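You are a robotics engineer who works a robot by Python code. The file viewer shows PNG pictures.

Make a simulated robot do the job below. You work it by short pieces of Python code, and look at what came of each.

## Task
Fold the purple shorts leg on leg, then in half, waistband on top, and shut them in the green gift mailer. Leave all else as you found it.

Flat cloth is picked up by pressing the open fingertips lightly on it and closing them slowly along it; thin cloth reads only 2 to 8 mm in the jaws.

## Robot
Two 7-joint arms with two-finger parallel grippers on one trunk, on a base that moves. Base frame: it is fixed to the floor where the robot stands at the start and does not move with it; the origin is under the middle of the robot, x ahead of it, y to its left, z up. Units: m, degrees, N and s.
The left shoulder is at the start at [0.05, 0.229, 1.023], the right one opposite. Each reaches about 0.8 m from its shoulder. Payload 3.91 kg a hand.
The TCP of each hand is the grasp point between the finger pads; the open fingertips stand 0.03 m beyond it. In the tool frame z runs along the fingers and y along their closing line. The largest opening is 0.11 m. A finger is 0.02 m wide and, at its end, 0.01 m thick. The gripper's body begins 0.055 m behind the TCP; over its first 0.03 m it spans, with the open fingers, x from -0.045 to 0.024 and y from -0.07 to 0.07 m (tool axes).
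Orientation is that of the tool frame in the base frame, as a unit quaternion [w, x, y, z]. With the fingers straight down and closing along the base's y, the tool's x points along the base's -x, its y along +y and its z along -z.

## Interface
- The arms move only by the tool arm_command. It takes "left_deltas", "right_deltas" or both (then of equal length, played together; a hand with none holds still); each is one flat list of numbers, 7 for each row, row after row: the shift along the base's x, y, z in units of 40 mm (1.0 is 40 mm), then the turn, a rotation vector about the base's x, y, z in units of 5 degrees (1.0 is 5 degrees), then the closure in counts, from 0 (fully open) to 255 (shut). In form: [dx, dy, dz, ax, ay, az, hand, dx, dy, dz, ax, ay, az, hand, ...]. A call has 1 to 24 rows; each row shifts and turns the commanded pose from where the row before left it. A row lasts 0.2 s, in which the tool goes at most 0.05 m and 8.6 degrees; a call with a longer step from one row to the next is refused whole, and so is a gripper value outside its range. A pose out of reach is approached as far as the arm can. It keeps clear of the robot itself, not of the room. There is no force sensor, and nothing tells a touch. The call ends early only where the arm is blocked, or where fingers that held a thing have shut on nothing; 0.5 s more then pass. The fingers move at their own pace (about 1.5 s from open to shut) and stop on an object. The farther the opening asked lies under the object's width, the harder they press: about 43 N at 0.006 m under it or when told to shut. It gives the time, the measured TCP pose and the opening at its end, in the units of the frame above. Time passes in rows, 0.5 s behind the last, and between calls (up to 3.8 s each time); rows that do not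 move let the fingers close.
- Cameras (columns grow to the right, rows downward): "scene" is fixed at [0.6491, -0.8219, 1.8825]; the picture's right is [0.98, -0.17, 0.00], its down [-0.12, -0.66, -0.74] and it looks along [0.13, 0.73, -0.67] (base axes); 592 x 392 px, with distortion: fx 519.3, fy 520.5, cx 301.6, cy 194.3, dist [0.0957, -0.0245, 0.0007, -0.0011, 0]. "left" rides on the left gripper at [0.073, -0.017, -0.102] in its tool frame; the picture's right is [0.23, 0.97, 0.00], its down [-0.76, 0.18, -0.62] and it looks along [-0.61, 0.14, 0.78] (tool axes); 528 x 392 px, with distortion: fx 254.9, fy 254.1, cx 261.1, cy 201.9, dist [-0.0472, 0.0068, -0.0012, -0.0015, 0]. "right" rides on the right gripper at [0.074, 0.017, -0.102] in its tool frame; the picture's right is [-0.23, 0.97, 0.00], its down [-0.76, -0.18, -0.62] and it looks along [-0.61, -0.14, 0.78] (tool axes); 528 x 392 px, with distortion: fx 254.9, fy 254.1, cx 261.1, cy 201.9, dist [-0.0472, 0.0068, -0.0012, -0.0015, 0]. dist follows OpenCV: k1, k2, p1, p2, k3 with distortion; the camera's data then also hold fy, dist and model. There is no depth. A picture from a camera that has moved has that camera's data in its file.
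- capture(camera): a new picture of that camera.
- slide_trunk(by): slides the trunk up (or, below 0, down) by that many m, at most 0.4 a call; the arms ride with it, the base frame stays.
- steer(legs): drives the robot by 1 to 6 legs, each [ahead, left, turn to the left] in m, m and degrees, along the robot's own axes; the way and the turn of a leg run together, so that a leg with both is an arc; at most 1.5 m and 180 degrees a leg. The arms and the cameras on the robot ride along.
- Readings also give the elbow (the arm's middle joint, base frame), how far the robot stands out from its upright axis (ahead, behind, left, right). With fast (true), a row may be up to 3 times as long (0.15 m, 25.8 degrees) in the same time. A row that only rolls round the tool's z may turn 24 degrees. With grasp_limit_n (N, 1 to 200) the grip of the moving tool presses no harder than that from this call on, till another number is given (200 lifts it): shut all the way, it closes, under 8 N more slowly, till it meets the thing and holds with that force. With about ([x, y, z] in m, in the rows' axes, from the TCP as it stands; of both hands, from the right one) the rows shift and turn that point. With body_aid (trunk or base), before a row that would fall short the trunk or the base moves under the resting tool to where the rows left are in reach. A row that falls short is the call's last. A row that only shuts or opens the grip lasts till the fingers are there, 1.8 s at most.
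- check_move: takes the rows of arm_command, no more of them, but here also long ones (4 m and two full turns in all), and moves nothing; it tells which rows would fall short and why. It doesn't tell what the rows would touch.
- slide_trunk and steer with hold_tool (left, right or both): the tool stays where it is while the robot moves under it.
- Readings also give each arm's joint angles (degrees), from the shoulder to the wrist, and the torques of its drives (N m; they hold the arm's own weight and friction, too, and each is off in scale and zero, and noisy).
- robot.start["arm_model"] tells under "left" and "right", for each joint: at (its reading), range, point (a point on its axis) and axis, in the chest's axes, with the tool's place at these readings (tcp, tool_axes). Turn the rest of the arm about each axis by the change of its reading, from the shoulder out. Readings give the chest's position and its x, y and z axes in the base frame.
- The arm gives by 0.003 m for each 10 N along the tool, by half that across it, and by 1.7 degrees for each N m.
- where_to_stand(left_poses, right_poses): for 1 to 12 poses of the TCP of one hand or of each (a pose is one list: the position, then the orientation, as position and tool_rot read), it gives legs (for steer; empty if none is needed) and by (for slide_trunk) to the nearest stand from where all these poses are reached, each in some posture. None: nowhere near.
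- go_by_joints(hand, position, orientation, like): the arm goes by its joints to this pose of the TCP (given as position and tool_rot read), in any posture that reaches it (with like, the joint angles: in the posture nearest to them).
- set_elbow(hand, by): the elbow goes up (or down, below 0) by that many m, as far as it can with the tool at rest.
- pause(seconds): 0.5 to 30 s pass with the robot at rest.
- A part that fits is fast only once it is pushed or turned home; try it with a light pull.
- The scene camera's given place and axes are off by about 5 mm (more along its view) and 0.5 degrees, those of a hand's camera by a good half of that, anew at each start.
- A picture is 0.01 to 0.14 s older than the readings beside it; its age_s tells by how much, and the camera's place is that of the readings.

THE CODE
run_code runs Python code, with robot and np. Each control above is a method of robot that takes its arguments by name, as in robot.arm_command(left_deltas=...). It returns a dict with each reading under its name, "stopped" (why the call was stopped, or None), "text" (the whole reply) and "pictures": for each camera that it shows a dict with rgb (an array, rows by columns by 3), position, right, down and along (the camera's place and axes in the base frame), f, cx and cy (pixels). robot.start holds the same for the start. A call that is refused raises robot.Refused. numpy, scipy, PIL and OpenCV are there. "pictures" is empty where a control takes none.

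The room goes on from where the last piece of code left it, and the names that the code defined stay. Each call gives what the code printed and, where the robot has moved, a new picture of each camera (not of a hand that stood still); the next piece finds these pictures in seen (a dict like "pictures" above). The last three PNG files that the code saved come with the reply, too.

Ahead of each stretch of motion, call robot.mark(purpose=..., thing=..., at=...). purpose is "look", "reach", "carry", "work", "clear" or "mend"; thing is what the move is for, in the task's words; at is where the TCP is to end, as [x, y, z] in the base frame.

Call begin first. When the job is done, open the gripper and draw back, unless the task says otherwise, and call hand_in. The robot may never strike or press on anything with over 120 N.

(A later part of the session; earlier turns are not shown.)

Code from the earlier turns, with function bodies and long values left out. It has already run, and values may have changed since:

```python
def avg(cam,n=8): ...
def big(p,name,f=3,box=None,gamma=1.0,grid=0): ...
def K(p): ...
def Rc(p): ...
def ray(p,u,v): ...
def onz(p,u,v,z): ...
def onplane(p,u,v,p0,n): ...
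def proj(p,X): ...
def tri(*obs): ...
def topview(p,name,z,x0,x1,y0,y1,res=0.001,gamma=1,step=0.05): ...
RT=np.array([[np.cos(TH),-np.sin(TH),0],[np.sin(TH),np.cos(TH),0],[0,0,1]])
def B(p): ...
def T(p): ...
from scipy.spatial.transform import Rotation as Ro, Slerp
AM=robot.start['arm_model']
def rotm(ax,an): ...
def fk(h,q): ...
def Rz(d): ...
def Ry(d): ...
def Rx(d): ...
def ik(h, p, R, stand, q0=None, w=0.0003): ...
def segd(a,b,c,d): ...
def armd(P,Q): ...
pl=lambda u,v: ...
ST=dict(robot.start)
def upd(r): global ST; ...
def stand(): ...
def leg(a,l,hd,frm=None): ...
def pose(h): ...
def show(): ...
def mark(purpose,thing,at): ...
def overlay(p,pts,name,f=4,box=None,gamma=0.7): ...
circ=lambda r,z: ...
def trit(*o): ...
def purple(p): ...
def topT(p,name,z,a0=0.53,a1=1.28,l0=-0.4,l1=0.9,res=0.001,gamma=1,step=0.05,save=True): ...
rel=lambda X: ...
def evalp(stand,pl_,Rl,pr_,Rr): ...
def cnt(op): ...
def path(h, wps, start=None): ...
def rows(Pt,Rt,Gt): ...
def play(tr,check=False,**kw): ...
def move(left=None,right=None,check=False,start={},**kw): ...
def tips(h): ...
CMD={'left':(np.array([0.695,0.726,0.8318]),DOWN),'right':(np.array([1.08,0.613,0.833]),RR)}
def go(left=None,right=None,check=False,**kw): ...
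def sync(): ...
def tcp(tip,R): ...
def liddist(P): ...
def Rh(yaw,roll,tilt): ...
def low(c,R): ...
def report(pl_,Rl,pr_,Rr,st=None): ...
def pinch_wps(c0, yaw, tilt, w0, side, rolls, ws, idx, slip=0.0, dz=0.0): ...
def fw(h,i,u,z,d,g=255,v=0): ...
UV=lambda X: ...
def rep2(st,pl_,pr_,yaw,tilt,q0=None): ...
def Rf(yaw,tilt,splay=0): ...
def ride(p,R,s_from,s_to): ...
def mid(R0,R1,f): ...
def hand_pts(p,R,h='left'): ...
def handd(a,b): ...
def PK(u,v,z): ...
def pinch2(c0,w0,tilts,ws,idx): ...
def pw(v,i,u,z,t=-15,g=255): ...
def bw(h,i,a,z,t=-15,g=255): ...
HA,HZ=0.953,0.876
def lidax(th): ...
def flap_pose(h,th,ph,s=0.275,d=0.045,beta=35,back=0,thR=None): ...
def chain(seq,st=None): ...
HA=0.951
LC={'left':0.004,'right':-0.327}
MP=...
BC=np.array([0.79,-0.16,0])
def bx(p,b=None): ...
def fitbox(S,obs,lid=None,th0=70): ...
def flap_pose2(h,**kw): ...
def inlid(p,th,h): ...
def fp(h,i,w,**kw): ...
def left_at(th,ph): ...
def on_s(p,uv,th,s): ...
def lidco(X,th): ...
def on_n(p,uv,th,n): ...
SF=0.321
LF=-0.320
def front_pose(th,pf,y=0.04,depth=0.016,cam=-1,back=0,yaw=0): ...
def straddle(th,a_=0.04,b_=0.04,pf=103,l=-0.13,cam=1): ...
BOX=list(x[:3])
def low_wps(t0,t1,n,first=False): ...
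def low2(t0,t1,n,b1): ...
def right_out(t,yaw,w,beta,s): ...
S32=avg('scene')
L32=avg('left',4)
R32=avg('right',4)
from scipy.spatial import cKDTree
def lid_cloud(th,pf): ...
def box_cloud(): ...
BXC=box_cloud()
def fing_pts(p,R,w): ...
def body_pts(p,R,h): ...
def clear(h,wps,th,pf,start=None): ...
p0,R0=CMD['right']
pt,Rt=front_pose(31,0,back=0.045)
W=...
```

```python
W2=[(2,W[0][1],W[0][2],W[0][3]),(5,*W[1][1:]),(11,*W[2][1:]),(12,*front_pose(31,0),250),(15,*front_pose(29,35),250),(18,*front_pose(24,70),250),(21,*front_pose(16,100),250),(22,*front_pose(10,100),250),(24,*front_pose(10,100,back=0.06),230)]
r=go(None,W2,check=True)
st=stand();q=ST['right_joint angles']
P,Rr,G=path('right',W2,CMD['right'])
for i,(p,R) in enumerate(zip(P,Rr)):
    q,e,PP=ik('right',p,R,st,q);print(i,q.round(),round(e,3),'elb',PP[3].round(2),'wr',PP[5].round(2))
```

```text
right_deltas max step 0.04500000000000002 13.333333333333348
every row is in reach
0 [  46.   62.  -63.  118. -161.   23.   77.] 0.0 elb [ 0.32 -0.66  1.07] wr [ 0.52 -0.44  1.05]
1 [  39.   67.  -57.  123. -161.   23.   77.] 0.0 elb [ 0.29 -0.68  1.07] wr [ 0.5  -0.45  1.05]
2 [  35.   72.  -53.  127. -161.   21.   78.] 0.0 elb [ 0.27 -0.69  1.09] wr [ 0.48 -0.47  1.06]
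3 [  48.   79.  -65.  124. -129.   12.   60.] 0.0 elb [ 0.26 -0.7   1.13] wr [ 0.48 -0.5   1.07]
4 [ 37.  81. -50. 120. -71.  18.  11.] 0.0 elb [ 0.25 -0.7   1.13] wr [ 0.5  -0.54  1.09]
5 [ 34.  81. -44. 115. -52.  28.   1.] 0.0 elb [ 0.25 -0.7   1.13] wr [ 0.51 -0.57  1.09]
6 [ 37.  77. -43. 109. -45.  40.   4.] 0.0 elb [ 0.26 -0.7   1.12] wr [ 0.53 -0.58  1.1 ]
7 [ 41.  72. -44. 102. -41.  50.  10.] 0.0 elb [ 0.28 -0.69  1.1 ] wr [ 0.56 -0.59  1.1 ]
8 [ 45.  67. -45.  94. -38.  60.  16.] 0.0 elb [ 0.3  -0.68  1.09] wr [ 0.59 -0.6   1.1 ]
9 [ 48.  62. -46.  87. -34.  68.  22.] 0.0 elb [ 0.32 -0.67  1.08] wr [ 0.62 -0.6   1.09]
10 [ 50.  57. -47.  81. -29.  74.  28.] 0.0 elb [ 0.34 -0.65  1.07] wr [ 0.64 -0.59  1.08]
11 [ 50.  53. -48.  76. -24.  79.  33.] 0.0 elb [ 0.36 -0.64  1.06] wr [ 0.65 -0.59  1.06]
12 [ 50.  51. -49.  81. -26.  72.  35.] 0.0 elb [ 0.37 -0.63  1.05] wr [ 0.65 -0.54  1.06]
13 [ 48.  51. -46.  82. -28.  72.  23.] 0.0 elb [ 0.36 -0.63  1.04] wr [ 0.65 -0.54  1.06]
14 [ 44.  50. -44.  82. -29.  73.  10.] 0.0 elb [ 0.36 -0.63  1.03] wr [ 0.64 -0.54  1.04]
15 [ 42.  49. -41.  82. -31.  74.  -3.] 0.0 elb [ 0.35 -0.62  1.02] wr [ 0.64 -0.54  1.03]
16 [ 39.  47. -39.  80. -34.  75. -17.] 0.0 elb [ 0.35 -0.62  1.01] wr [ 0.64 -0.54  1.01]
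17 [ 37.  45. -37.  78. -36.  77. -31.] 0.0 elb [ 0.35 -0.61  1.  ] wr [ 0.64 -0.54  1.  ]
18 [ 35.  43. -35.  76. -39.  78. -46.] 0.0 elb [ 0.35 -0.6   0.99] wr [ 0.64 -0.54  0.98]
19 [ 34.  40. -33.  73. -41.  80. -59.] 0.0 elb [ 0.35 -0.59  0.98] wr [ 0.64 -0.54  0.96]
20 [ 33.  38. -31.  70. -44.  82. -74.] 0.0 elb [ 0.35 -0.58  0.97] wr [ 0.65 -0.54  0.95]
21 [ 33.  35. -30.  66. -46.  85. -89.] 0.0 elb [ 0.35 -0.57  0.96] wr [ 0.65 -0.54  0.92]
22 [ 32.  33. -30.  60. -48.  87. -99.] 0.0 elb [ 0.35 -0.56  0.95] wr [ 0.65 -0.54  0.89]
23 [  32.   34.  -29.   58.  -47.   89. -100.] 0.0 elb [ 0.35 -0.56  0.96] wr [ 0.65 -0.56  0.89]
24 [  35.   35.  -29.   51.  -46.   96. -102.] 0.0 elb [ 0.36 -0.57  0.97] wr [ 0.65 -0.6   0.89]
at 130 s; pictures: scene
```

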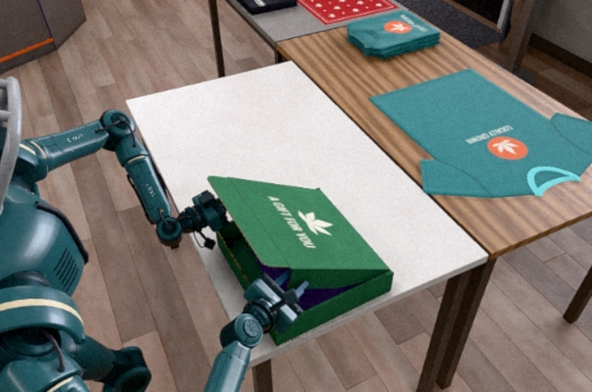

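```python
mark('reach',"front flap of the green gift mailer's lid",front_pose(31,0)[0])
W=[(3,p0-0.055*R0[:,2]+[0,0,-0.004],R0,cnt(0.03)),(8,np.array([0.618,-0.418,1.022]),mid(R0,Rt,0.3),cnt(0.03)),(18,pt,Rt,cnt(0.03))]
r=go(None,W);print(r['stopped']);show()
S33=avg('scene');R33=avg('right',4)
big(S33,'s.png',4,(180,130,440,330),0.8,20);big(R33,'r.png',2,None,0.8,40)
```

```text
right at [ 0.6461 -0.3953  1.0623] err mm [-0.4  1.   0.4] deg [-0.1 -0.  -0.1] open 0.0303 tq [12.66, 3.94, 5.54, 1.31, 1.03, 0.24, -0.06]
None
t 133.9 stand [ 0.1482 -0.1697  0.      1.1715] out [0.58, 0.3, 0.46, 0.55]
left [ 0.6802 -0.0126  0.9706] z [0.989 0.103 0.106] y [-0.091  0.99  -0.112] open 0.0027 elb [0.451 0.227 1.099] 
   q [76.0, 35.2, -117.7, 110.7, -31.1, -93.5, 124.1] tq [10.55, -0.56, 3.7, 2.32, -0.52, -0.15, 0.2]
right [ 0.6461 -0.3953  1.0623] z [-0.041  0.999 -0.001] y [-0.514 -0.022 -0.858] open 0.0303 elb [ 0.362 -0.649  1.092] 
   q [61.3, 57.9, -66.6, 76.3, -12.9, 76.4, 26.1] tq [12.66, 3.94, 5.54, 1.31, 1.03, 0.24, -0.06]
at 134 s; pictures: scene, right, s.png, r.png
```

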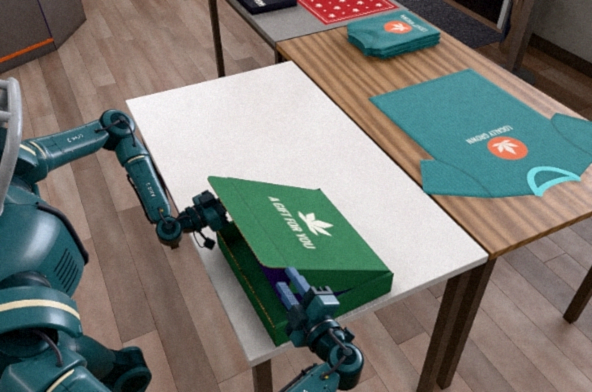

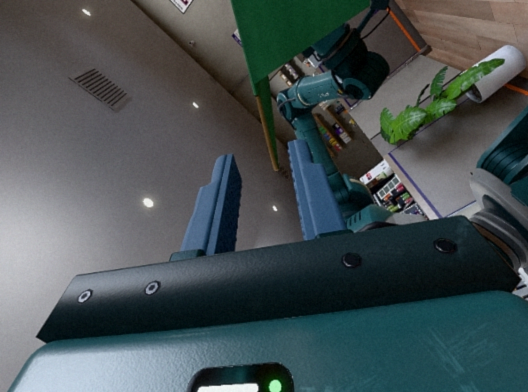

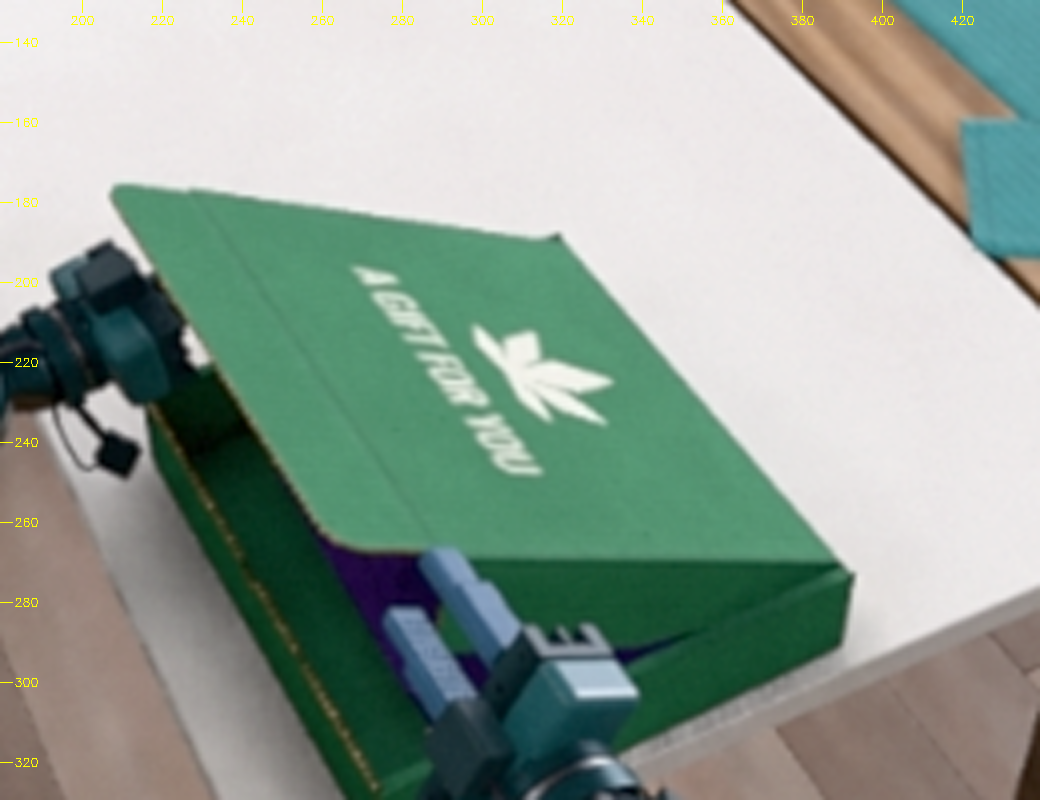

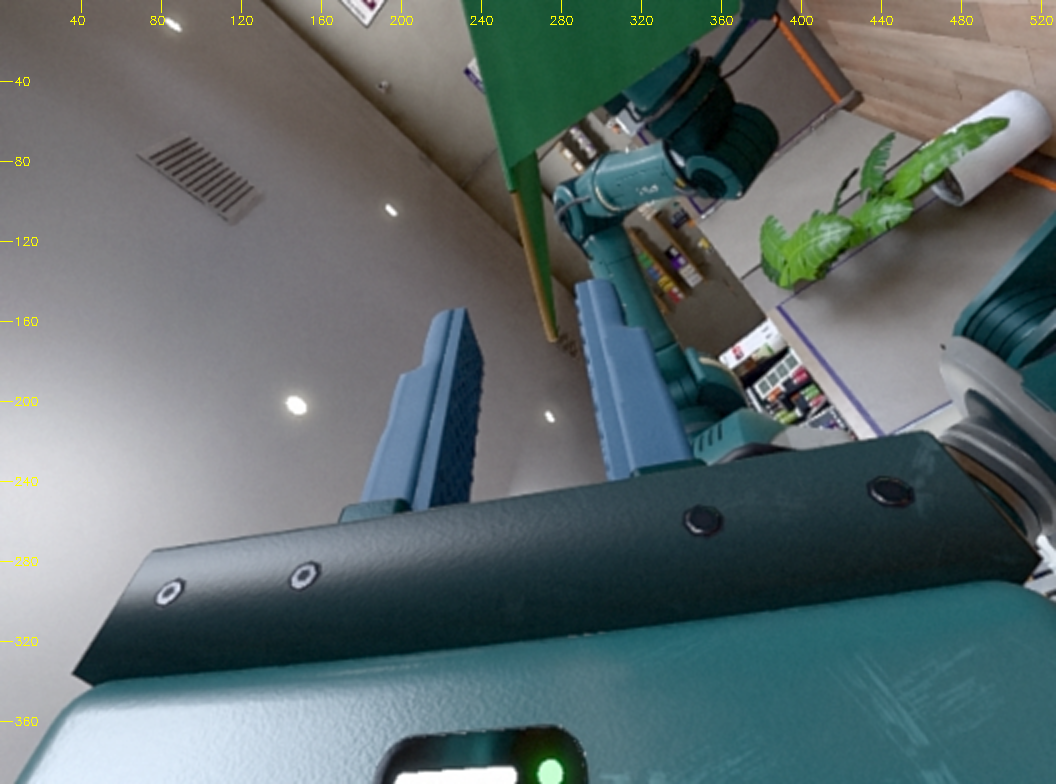

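```python
big(R33,'r.png',6,(210,0,380,190),0.7,10)
sh,nh=lidax(31);o=np.array([HA,0,HZ]);e=np.array([0,1.,0])
for n,X in dict(crease_end=o+SF*sh+LF*e,crease_lid=o+SF*sh+LC['right']*e,tip=o+(SF+0.068)*sh+(LF+0.02)*e,edge48=o+(SF+0.048)*sh+LF*e,sf0=o+(SF-0.0075)*sh+LC['right']*e,sf1=o+(SF-0.0075-.29*.04)*sh+(LC['right']-0.004)*e+0.04*nh,tipL=o+(SF+0.068)*sh-0.02*e,lid=o+(SF-0.05)*sh+LC['right']*e).items():
    print(n,proj(R33,B(bx(X)))[0].round(1),proj(S33,B(bx(X)))[0].round(1))
```

```text
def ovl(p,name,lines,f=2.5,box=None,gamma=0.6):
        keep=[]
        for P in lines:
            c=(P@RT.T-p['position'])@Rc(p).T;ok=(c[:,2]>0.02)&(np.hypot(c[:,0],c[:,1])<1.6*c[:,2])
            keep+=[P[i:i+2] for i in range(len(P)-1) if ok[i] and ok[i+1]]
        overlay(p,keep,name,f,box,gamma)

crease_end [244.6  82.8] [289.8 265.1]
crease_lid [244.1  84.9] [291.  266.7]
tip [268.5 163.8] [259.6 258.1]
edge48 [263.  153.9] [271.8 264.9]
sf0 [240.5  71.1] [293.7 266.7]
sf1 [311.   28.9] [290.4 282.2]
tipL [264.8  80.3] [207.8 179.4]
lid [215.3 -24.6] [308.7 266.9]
at 134 s; pictures: r.png
```

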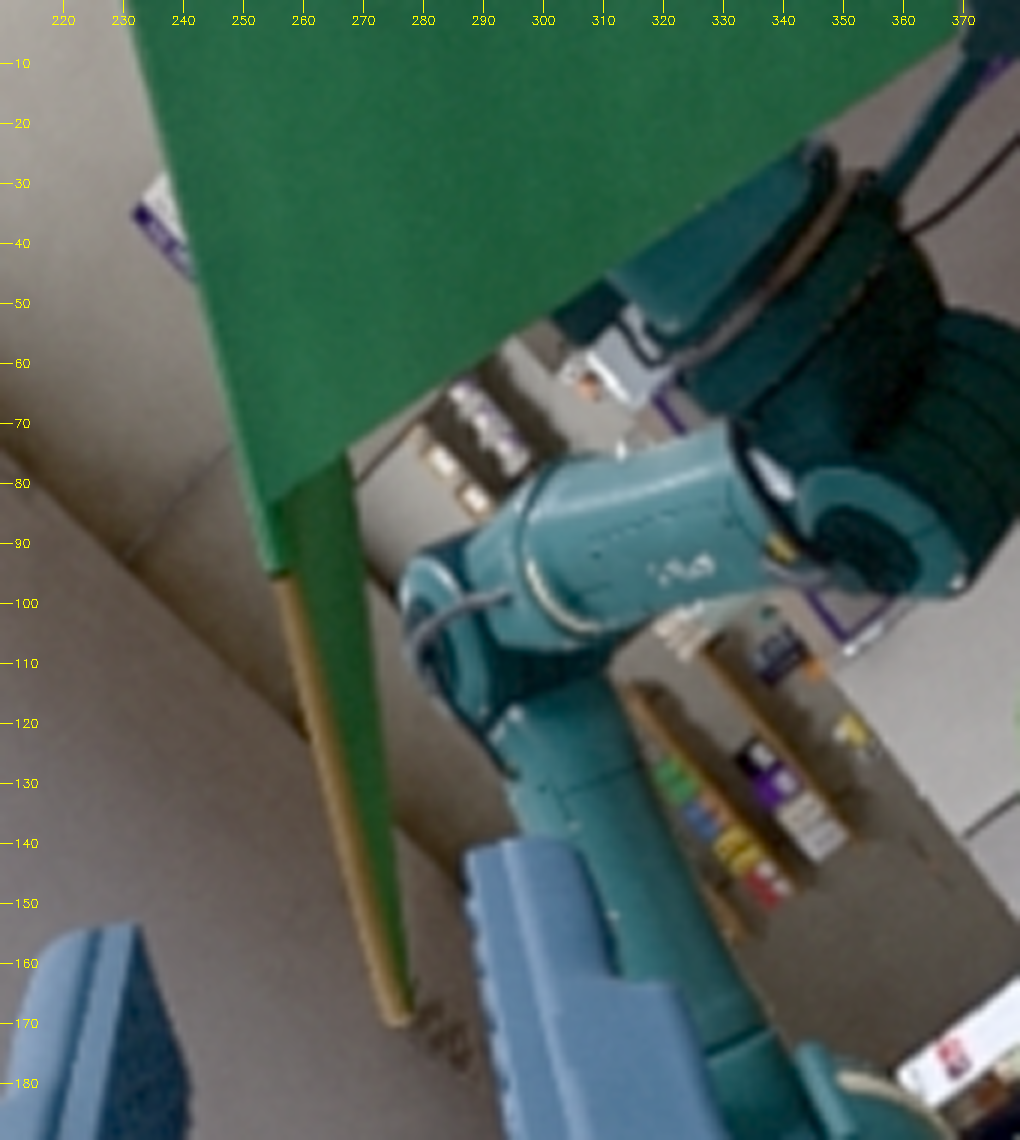

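```python
big(R32,'r2.png',6,(130,100,300,240),0.7,10);big(S32,'s.png',10,(250,240,330,310),0.7,10)
ey=RT@Rz(BOX[2])@e
def onl(p,uv,l): return T(onplane(p,uv[0],uv[1],B(bx([0.7,l,1.0])),ey))
for n,uv,l in [('crease',(255.2,95),-0.325),('sf0',(255.5,84),-0.326),('sf a',(300,53.7),-0.328),('sf b',(345,21.5),-0.330),('sf c',(369,6),-0.331),('tip',(275.5,170),-0.312),('e',(266,137),-0.320),('lid',(231.5,0),-0.325)]:
    X=onl(R33,uv,l);print(n,X.round(4),lidco(X,31))
```

```text
crease [ 0.67   -0.3412  1.0408] [ 0.3279  0.0048 -0.325 ]
sf0 [ 0.6744 -0.342   1.0361] [ 0.3218  0.0065 -0.326 ]
sf a [ 0.6693 -0.3442  1.0082] [ 0.3119  0.0331 -0.328 ]
sf b [ 0.6656 -0.3464  0.9833] [ 0.3023  0.0565 -0.33  ]
sf c [ 0.6632 -0.3475  0.9716] [ 0.2983  0.0677 -0.331 ]
tip [ 0.6171 -0.3305  1.0716] [ 0.3887  0.0053 -0.312 ]
e [ 0.6447 -0.3373  1.0559] [ 0.3572  0.0048 -0.32  ]
lid [ 0.7097 -0.3395  1.0172] [ 0.2817  0.0046 -0.325 ]
at 134 s; pictures: r2.png, s.png
```

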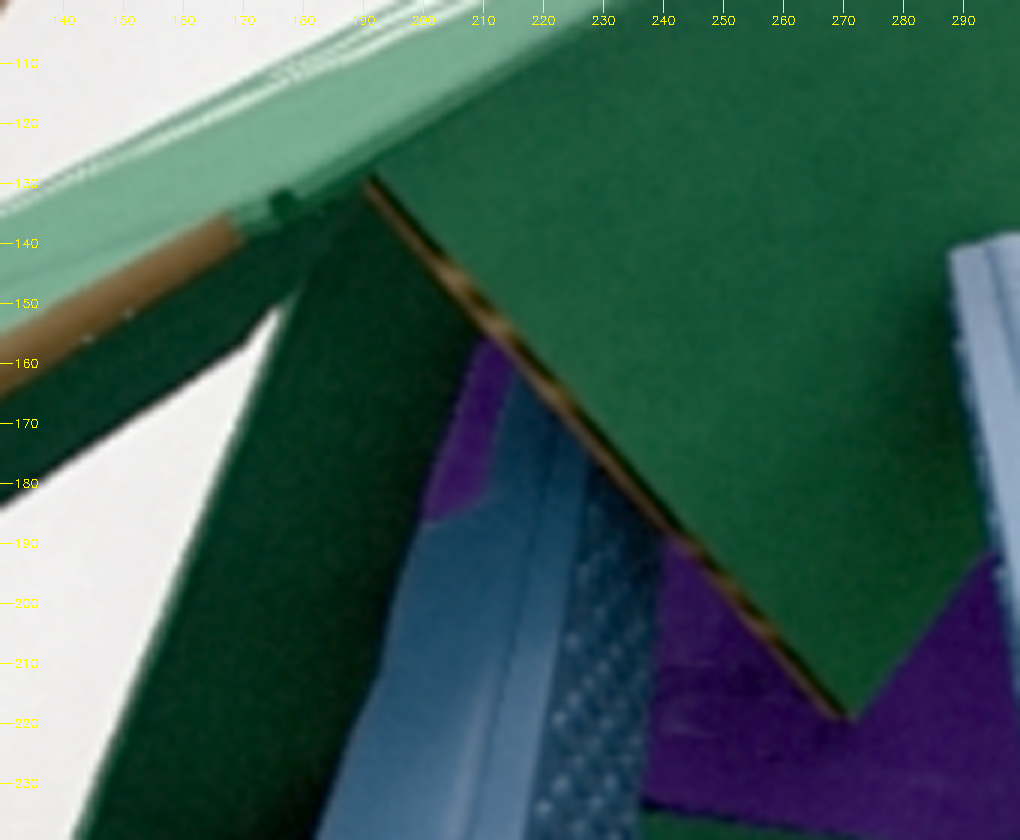

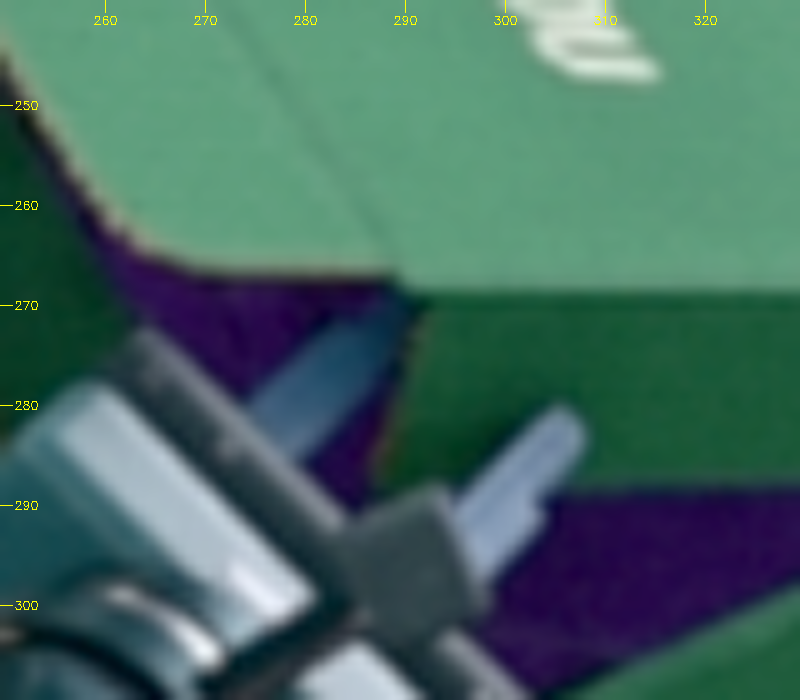

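```python
for n,o_ in [('crease',[(R32,177,133.5),(R33,255.2,95)]),('crease+S',[(R32,177,133.5),(R33,255.2,95),(S32,290,268.7)]),('sf0',[(R32,191,129),(R33,255.5,84)]),('sfc',[(R32,270.5,219.5),(R33,369,6)])]:
    X,er=trit(*o_);print(n,X.round(4),lidco(X,31),er)
pR,RR=pose('right')
for s in(-1,1):
    for x in (0.01,-0.01):
        X=pR+RR@np.array([x,s*0.01515,0.03]);print(s,x,proj(R33,B(X))[0].round(1))
big(R33,'r.png',6,(190,120,340,260),0.7,10)
```

```text
crease [ 0.671  -0.3415  1.0417] [ 0.3276  0.0035 -0.3253] [0.0013, 0.0013]
crease+S [ 0.672  -0.3439  1.0417] [ 0.3268  0.003  -0.3278] [0.0021, 0.0021, 0.0025]
sf0 [ 0.6754 -0.3417  1.0375] [ 0.3216  0.0048 -0.3257] [0.0017, 0.0017]
sfc [ 0.6627 -0.3352  0.9707] [ 0.2979  0.0685 -0.3187] [0.0034, 0.0034]
-1 0.01 [230.6 155.7]
-1 -0.01 [240.3 183.4]
1 0.01 [282.3 144.7]
1 -0.01 [288.2 174.1]
at 134 s; pictures: r.png
```

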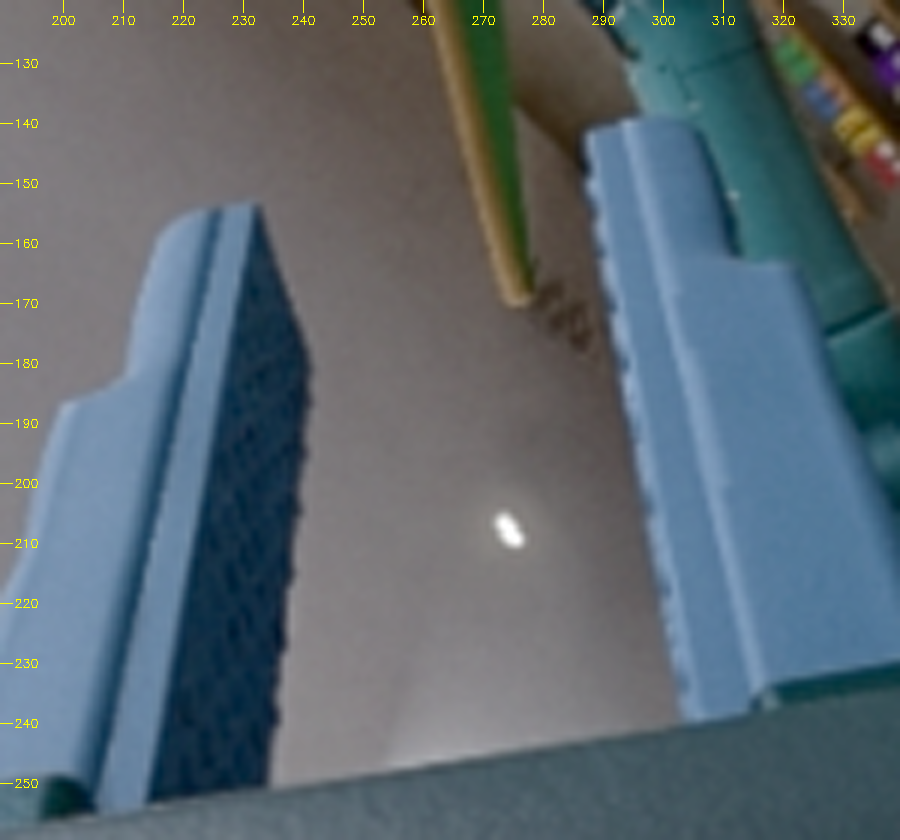

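```python
print(MP,BOX,BC)
big(S33,'s.png',8,(200,205,300,350),0.55,10);big(S33,'s2.png',8,(300,175,410,310),0.55,10)
for k,v in MP.items(): print(k,proj(S33,B(bx(v)))[0].round(1))
for s,l in[(SF,LC['left']),(SF,LC['right']),(0,LC['left']),(0,LC['right'])]: print(s,l,proj(S33,B(bx(o+s*sh+l*e)))[0].round(1))
```

```text
{'FLt': array([0.6287, 0.0197, 0.873 ]), 'FRb': array([ 0.6279, -0.3407,  0.805 ]), 'BRt': array([ 0.9539, -0.3362,  0.873 ]), 'BRb': array([ 0.9515, -0.3399,  0.805 ]), 'FRt': array([ 0.6291, -0.3396,  0.873 ]), 'BLt': array([0.9567, 0.022 , 0.873 ]), 'FLb': array([0.627 , 0.0223, 0.805 ])} [np.float64(-0.004635212122128552), np.float64(-0.0110957024155126), np.float64(2.462100444140559)] [ 0.79 -0.16  0.  ]
FLt [215.4 227.1]
FRb [277.3 345.6]
BRt [392.9 271.2]
BRb [389.9 289.7]
FRt [276.6 328.1]
BLt [319.6 186.9]
FLb [217.1 243.8]
0.321 0.004 [228.  177.1]
0.321 -0.325 [291.  266.7]
0 0.004 [321.1 190.4]
0 -0.325 [389.3 267.8]
at 134 s; pictures: s.png, s2.png
```

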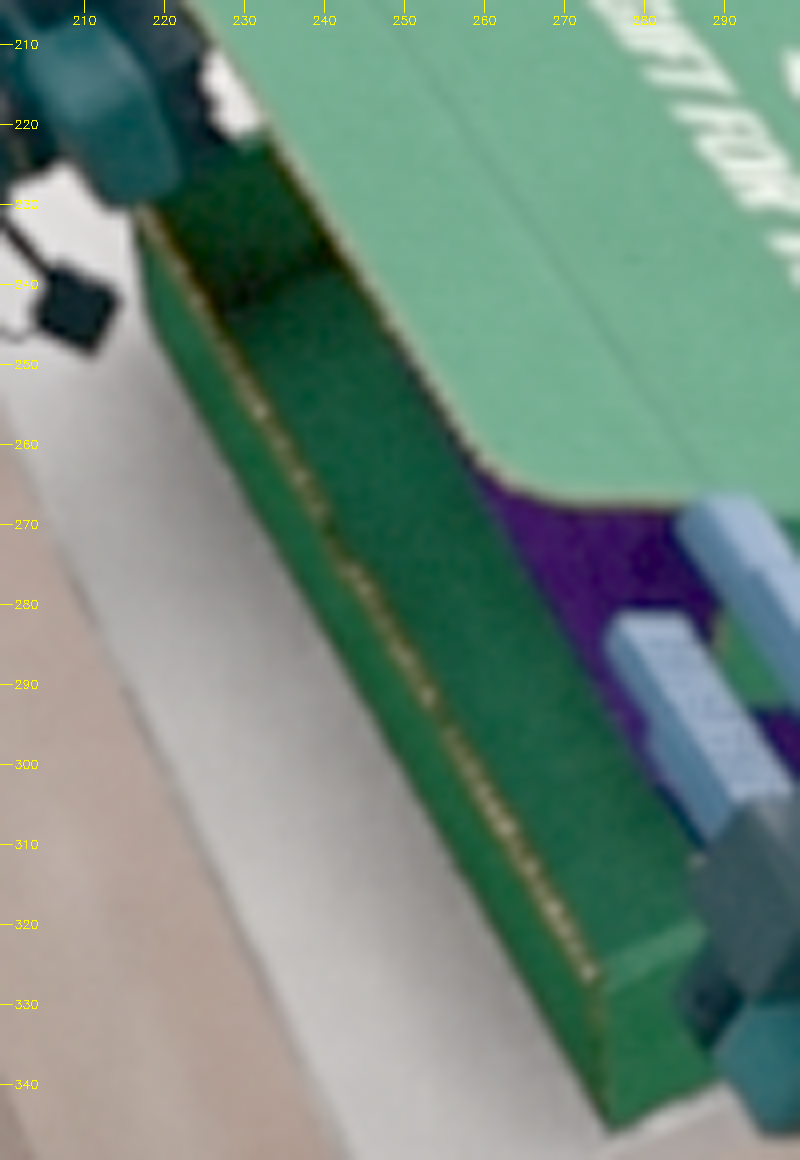

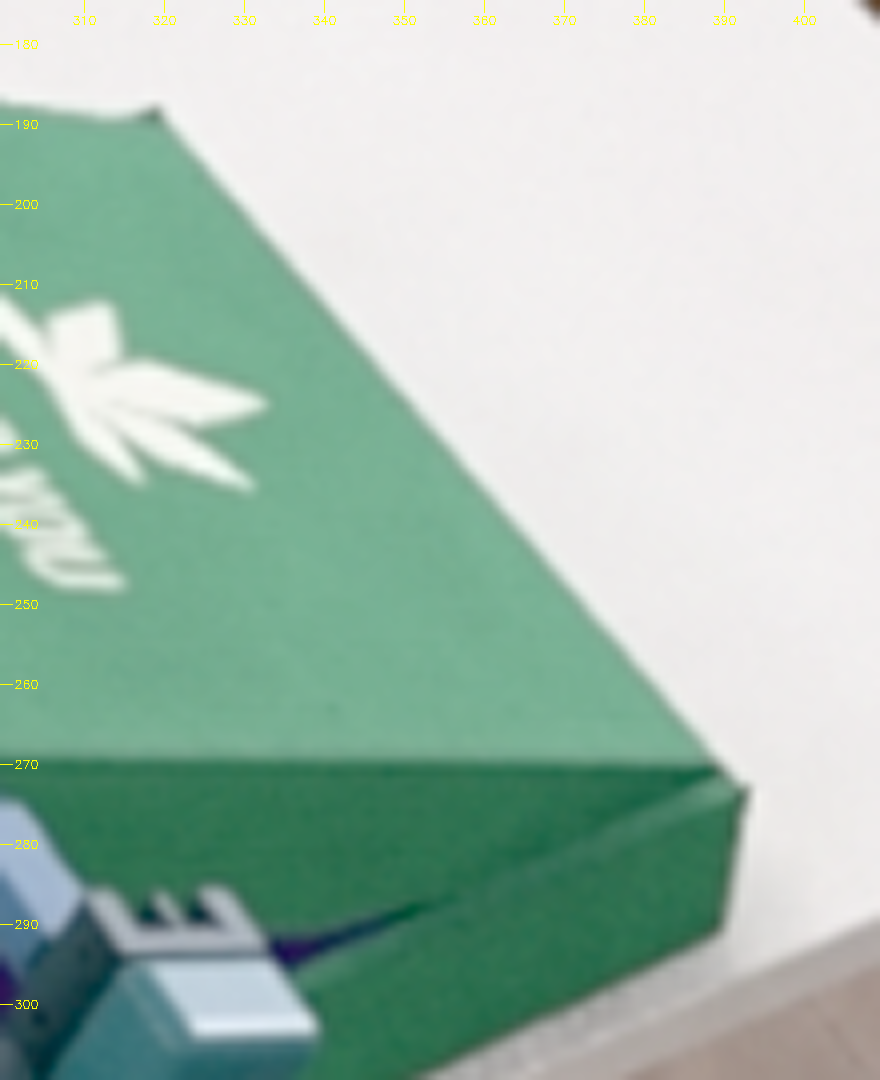

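```python
x=fitbox(S33,{'FRb':(276.2,346.2),'FRt':(275,328.5),'BRt':(392.8,273),'BRb':(389.5,291),'FLb':(217.7,245.5),'BLt':(319,187.7)})
BOXold=list(BOX);BOX[:]=list(x[:3])
def cor(uv): return (uv[0]-3.3,uv[1]+2.7)
ey=RT@Rz(BOX[2])@e
X,er=trit((R32,*cor((177,133.5))),(R33,*cor((255.2,95))));print('crease',X,lidco(X,31),er)
X,er=trit((R32,*cor((191,129))),(R33,*cor((255.5,84))));print('sf0',X,lidco(X,31),er)
X,er=trit((R32,*cor((168,137.5))),(R33,*cor((256.7,96))));print('flap edge start',X,lidco(X,31),er)
for n,uv,l in [('crease',(255.2,95),-0.325),('sf0',(255.5,84),-0.326),('sf a',(300,53.7),-0.328),('sf b',(345,21.5),-0.330),('sf c',(369,6),-0.331),('tip',(275.5,170),-0.310),('e',(266,137),-0.320),('lid',(231.5,0),-0.325)]:
    X=onl(R33,cor(uv),l);print(n,X.round(4),lidco(X,31))
```

```text
[-0.007  -0.0133  2.1518 70.    ] [ 0.   0.4  0.5  0.7 -0.3 -0.4 -0.   0.1 -0.9 -1.2  0.7 -0.   0. ]
crease [ 0.6703 -0.3413  1.0433] [ 0.3261  0.0007 -0.3237] [0.0, 0.0]
sf0 [ 0.6749 -0.3412  1.039 ] [ 0.32    0.0021 -0.3238] [0.0004, 0.0004]
flap edge start [ 0.6686 -0.3377  1.044 ] [ 0.3278  0.001  -0.32  ] [0.0002, 0.0002]
crease [ 0.6706 -0.3426  1.0429] [ 0.3257  0.0009 -0.325 ]
sf0 [ 0.675  -0.3434  1.0382] [ 0.3195  0.0027 -0.326 ]
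sf a [ 0.6699 -0.3456  1.0103] [ 0.3096  0.0294 -0.328 ]
sf b [ 0.6661 -0.3478  0.9853] [ 0.3     0.0528 -0.33  ]
sf c [ 0.6638 -0.3489  0.9736] [ 0.296  0.064 -0.331]
tip [ 0.6167 -0.3296  1.0754] [ 0.3882  0.0006 -0.31  ]
e [ 0.6454 -0.3386  1.0584] [ 0.3551  0.0006 -0.32  ]
lid [ 0.7101 -0.3411  1.019 ] [ 0.2795  0.0011 -0.325 ]
at 134 s; pictures: none, as the robot has not moved
```

```python
def unbx(X): return (np.array(X)-BC-[BOX[0],BOX[1],0])@Rz(BOX[2])+BC
big(R32,'r2.png',8,(340,0,420,90),0.6,10);big(R32,'r3.png',8,(110,200,200,275),0.5,10)
for n,uv in [('BRt',(387,14.5)),('hinge R',(379,20)),('FL',(137,255))]:
    for z in(0.873,0.876):
        X=T(onplane(R32,*cor(uv),[0,0,z],[0,0,1]));print(n,z,unbx(X).round(4))
```

```text
BRt 0.873 [ 0.9615 -0.3271  0.873 ]
BRt 0.876 [ 0.9566 -0.3282  0.876 ]
hinge R 0.873 [ 0.9575 -0.3181  0.873 ]
hinge R 0.876 [ 0.9527 -0.3194  0.876 ]
FL 0.873 [0.622  0.0392 0.873 ]
FL 0.876 [0.6221 0.0327 0.876 ]
at 134 s; pictures: r2.png, r3.png
```

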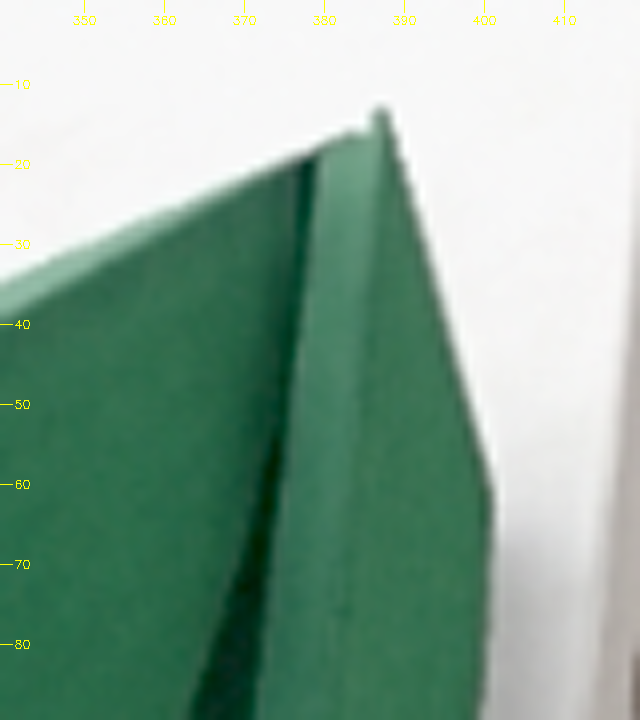

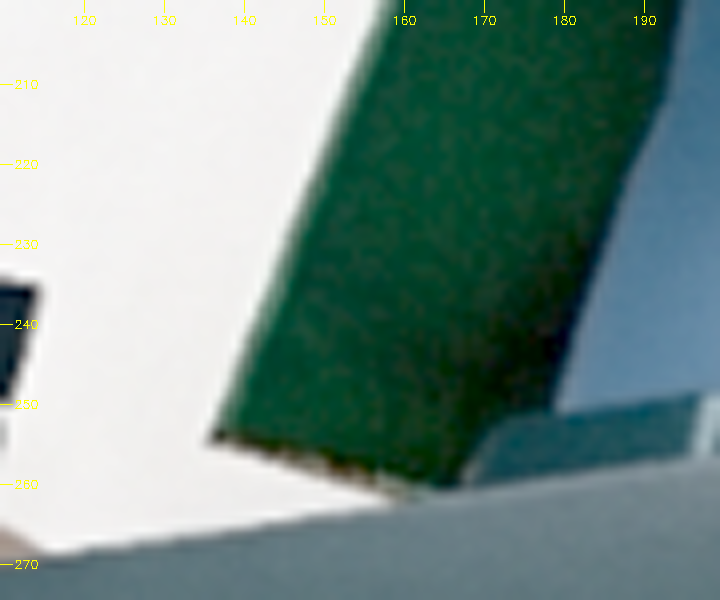

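```python
SF=0.3258;YP=0.042;DP=0.015
def fr(i,th,pf,g=253,back=0): p,R=front_pose(th,pf,y=YP,depth=DP,back=back);return (i,p,R,g)
W=[fr(2,30.9,0,cnt(0.024),0.022),fr(5,30.9,0,cnt(0.012)),fr(7,30.9,0,253),fr(9,30.9,0,253)]
mark('reach',"front flap of the green gift mailer's lid",W[-1][1])
r=go(None,W,grasp_limit_n=15);print(r['stopped']);show()
S34=avg('scene');R34=avg('right',4)
big(S34,'s.png',4,(180,150,440,350),0.8,20);big(R34,'r.png',2,None,0.8,40)
```

```text
right at [ 0.6351 -0.3537  1.0649] err mm [0.  0.3 0. ] deg [-0.2  0.1 -0.1] open 0.0021 tq [13.1, 3.29, 5.68, 1.89, 1.19, 0.22, -0.07]
None
t 136.4 stand [ 0.1482 -0.1697  0.      1.1722] out [0.57, 0.3, 0.46, 0.55]
left [ 0.6804 -0.0128  0.9706] z [0.989 0.1   0.105] y [-0.088  0.99  -0.108] open 0.0027 elb [0.451 0.226 1.099] 
   q [75.9, 35.2, -117.8, 110.6, -31.1, -93.4, 124.1] tq [10.22, -0.3, 3.66, 1.94, -0.4, -0.28, 0.3]
right [ 0.6351 -0.3537  1.0649] z [-0.036  0.999 -0.003] y [-0.514 -0.021 -0.857] open 0.0021 elb [ 0.362 -0.649  1.093] 
   q [61.7, 58.0, -68.6, 84.5, -12.6, 67.8, 26.3] tq [13.1, 3.29, 5.68, 1.89, 1.19, 0.22, -0.07]
at 136 s; pictures: scene, right, s.png, r.png
```

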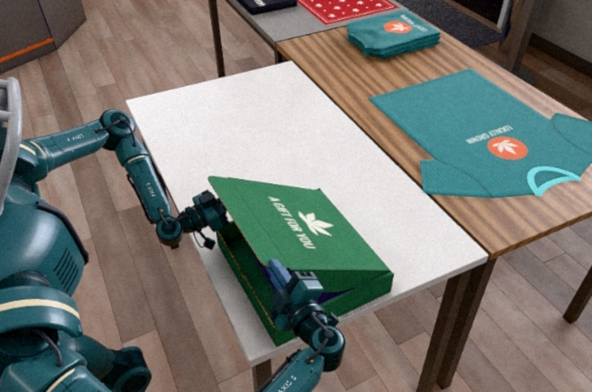

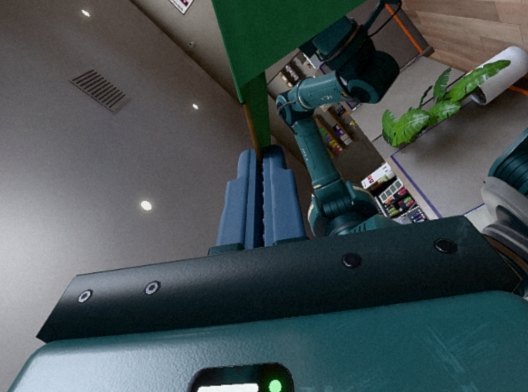

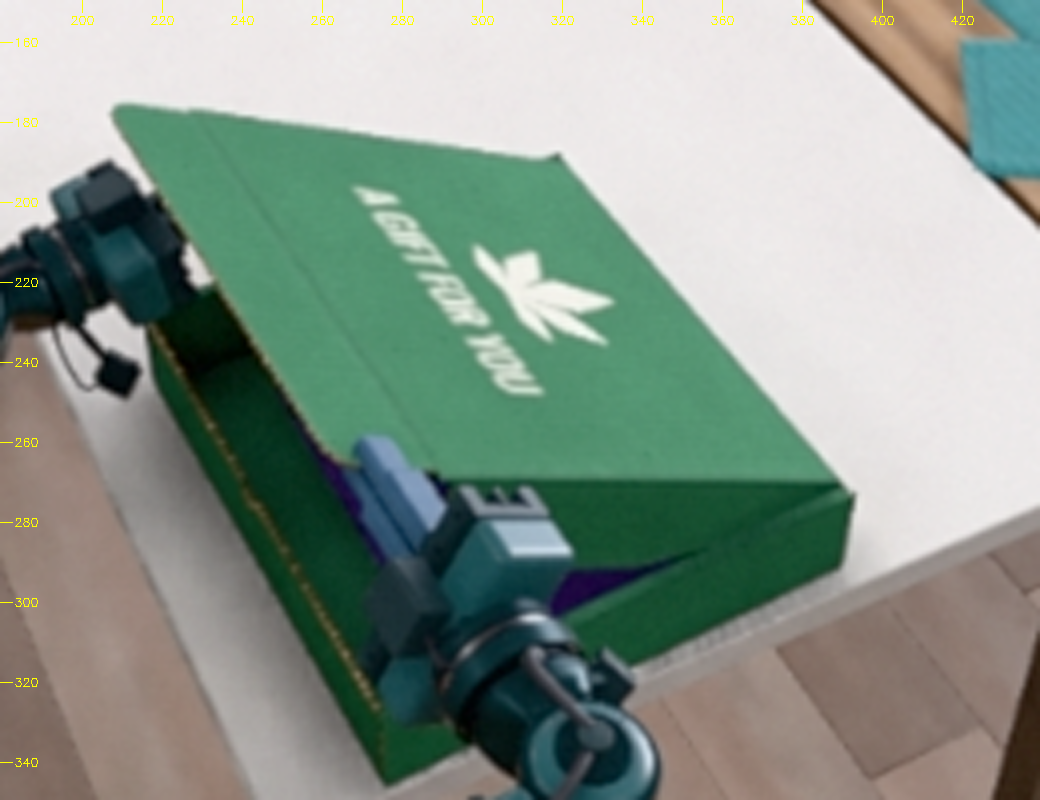

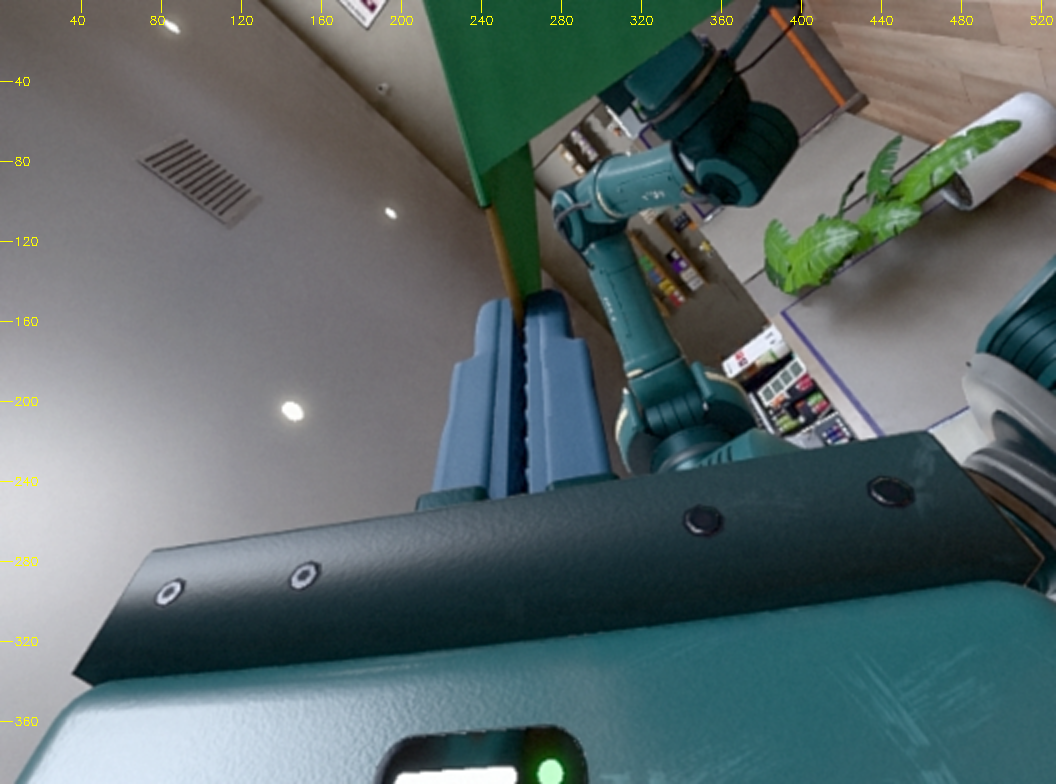

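```python
pl,Rl=CMD['left'];RP=Rh(BOX[2]-12,0,25)
def lidpt(th,s,l,up=0): sh,nh=lidax(th);return bx(np.array([HA,l,HZ])+s*sh-nh*(0.0015+up))
hov=tcp(lidpt(17,0.295,-0.12,0.03),RP)
WL=[(2,pl,Rl,cnt(0.014)),(5,pl-0.055*Rl[:,2],Rl,cnt(0.014)),(8,np.array([0.603,0.022,0.995]),mid(Rl,RP,0.15),cnt(0.02)),(13,np.array([0.60,0.02,1.065]),mid(Rl,RP,0.55),cnt(0.03)),(18,np.array([0.635,-0.07,1.06]),mid(Rl,RP,0.9),cnt(0.04)),(22,hov,RP,cnt(0.04))]
sched={i:(np.interp(i,[0,6,12,18,22],[30.9,30.9,27,21,17]),np.interp(i,[0,6,8,20,22],[0,0,9,92,99])) for i in range(23)}
WR=[fr(i,*sched[i]) for i in range(1,23)]
P,Rr,G=path('left',WL,CMD['left'])
for i,(p,R,g) in enumerate(zip(P,Rr,G)):
    tr=cKDTree(np.vstack([lid_cloud(*sched[i]),BXC]));w=0.11*(1-g/255);pr_,Rr_=front_pose(*sched[i],y=YP,depth=DP)
    print(i,np.round(sched[i]),p.round(3),'body',tr.query(body_pts(p,R,'left'))[0].min().round(3),'fing',tr.query(fing_pts(p,R,w))[0].min().round(3),'rbody',tr.query(body_pts(pr_,Rr_,'right'))[0].min().round(3),'hands',handd((p,R),(pr_,Rr_)).round(3))
r=go(WL,WR,check=True)
```

```text
0 [31.  0.] [ 0.68  -0.012  0.97 ] body 0.005 fing 0.001 rbody 0.068 hands 0.32
1 [31.  0.] [ 0.68  -0.012  0.97 ] body 0.005 fing 0.001 rbody 0.068 hands 0.32
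2 [31.  0.] [ 0.68  -0.012  0.97 ] body 0.005 fing 0.004 rbody 0.068 hands 0.32
3 [31.  0.] [ 0.669 -0.014  0.968] body 0.017 fing 0.003 rbody 0.068 hands 0.319
4 [31.  0.] [ 0.645 -0.017  0.966] body 0.041 fing 0.003 rbody 0.068 hands 0.319
5 [31.  0.] [ 0.626 -0.018  0.964] body 0.059 fing 0.005 rbody 0.068 hands 0.32
6 [31.  0.] [ 0.616 -0.008  0.97 ] body 0.07 fing 0.005 rbody 0.068 hands 0.331
7 [30.  4.] [0.607 0.012 0.982] body 0.053 fing 0.012 rbody 0.068 hands 0.35
8 [30.  9.] [0.603 0.022 0.995] body 0.038 fing 0.022 rbody 0.068 hands 0.359
9 [29. 16.] [0.602 0.022 1.01 ] body 0.032 fing 0.026 rbody 0.066 hands 0.361
10 [28. 23.] [0.601 0.022 1.028] body 0.035 fing 0.018 rbody 0.063 hands 0.363
11 [28. 30.] [0.6   0.021 1.046] body 0.046 fing 0.02 rbody 0.061 hands 0.364
12 [27. 37.] [0.6   0.021 1.06 ] body 0.066 fing 0.026 rbody 0.06 hands 0.364
13 [26. 44.] [0.6   0.02  1.065] body 0.087 fing 0.033 rbody 0.06 hands 0.365
14 [25. 50.] [0.603 0.013 1.065] body 0.103 fing 0.034 rbody 0.06 hands 0.36
15 [24. 57.] [ 0.609 -0.004  1.064] body 0.112 fing 0.033 rbody 0.06 hands 0.344
16 [23. 64.] [ 0.618 -0.026  1.063] body 0.113 fing 0.032 rbody 0.056 hands 0.324
17 [22. 71.] [ 0.627 -0.05   1.062] body 0.11 fing 0.034 rbody 0.055 hands 0.304
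18 [21. 78.] [ 0.635 -0.07   1.06 ] body 0.11 fing 0.036 rbody 0.054 hands 0.289
19 [20. 85.] [ 0.641 -0.087  1.055] body 0.108 fing 0.038 rbody 0.054 hands 0.277
20 [19. 92.] [ 0.647 -0.103  1.046] body 0.103 fing 0.035 rbody 0.054 hands 0.265
21 [18. 96.] [ 0.652 -0.12   1.033] body 0.096 fing 0.03 rbody 0.054 hands 0.251
22 [17. 99.] [ 0.657 -0.135  1.02 ] body 0.088 fing 0.023 rbody 0.054 hands 0.236
left_deltas max step 0.025206626680738684 5.895352720029171
right_deltas max step 0.010787973619211662 7.916666666666686
every row is in reach
at 136 s; pictures: scene
```

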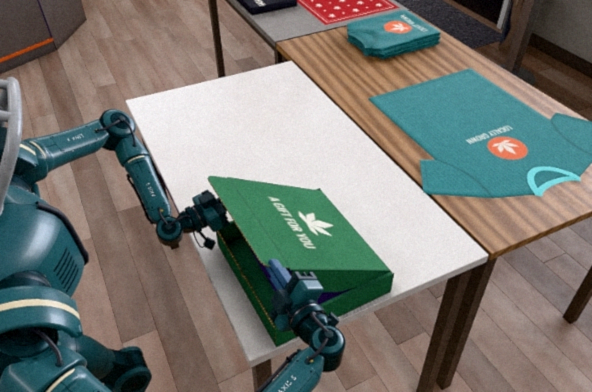

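```python
WL=[(2,pl,Rl,cnt(0.02)),(3,pl-0.004*Rl[:,2],Rl,cnt(0.02)),(6,pl-0.066*Rl[:,2],Rl,cnt(0.02)),(9,np.array([0.596,0.022,0.997]),mid(Rl,RP,0.15),cnt(0.024)),(14,np.array([0.60,0.018,1.067]),mid(Rl,RP,0.55),cnt(0.03)),(19,np.array([0.635,-0.07,1.062]),mid(Rl,RP,0.9),cnt(0.04)),(24,hov,RP,cnt(0.04))]
sched={i:(np.interp(i,[0,7,13,19,24],[30.9,30.9,27,21,17]),np.interp(i,[0,7,9,21,24],[0,0,9,90,99])) for i in range(25)}
WR=[fr(i,*sched[i]) for i in range(1,25)]
mark('work',"front flap of the green gift mailer's lid",WR[-1][1])
r=go(WL,WR);print(r['stopped']);show()
S35=avg('scene');R35=avg('right',4);L35=avg('left',4)
big(S35,'s.png',4,(180,150,440,350),0.8,20);big(R35,'r.png',2,None,0.7,40);big(L35,'l.png',2,None,0.7,40)
```

```text
left at [ 0.6578 -0.1357  1.0195] err mm [ 0.6 -0.3 -0.1] deg [ 0.  -0.1  0.1] open 0.0399 tq [13.15, 0.06, 5.17, -0.03, -0.3, 0.18, 0.22]
right at [ 0.6337 -0.3534  0.9301] err mm [0.5 0.6 0.4] deg [ 0.1  0.5 -0.1] open 0.0069 tq [12.26, 4.63, 3.96, 3.45, 0.9, 0.13, -0.34]
None
t 142.1 stand [ 0.1482 -0.1697  0.      1.1717] out [0.55, 0.3, 0.39, 0.5]
left [ 0.6578 -0.1357  1.0195] z [ 0.419 -0.071 -0.905] y [0.169 0.986 0.001] open 0.0399 elb [0.489 0.165 1.204] 
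   q [96.6, 23.1, -94.3, 100.1, 72.2, -77.9, 69.9] tq [13.15, 0.06, 5.17, -0.03, -0.3, 0.18, 0.22]
right [ 0.6337 -0.3534  0.9301] z [-0.036  0.999  0.002] y [ 0.988  0.036 -0.148] open 0.0069 elb [ 0.354 -0.603  0.998] 
   q [38.3, 44.4, -48.1, 69.4, -29.8, 77.3, -92.9] tq [12.26, 4.63, 3.96, 3.45, 0.9, 0.13, -0.34]
at 142 s; pictures: scene, right, left, s.png, r.png, l.png
```

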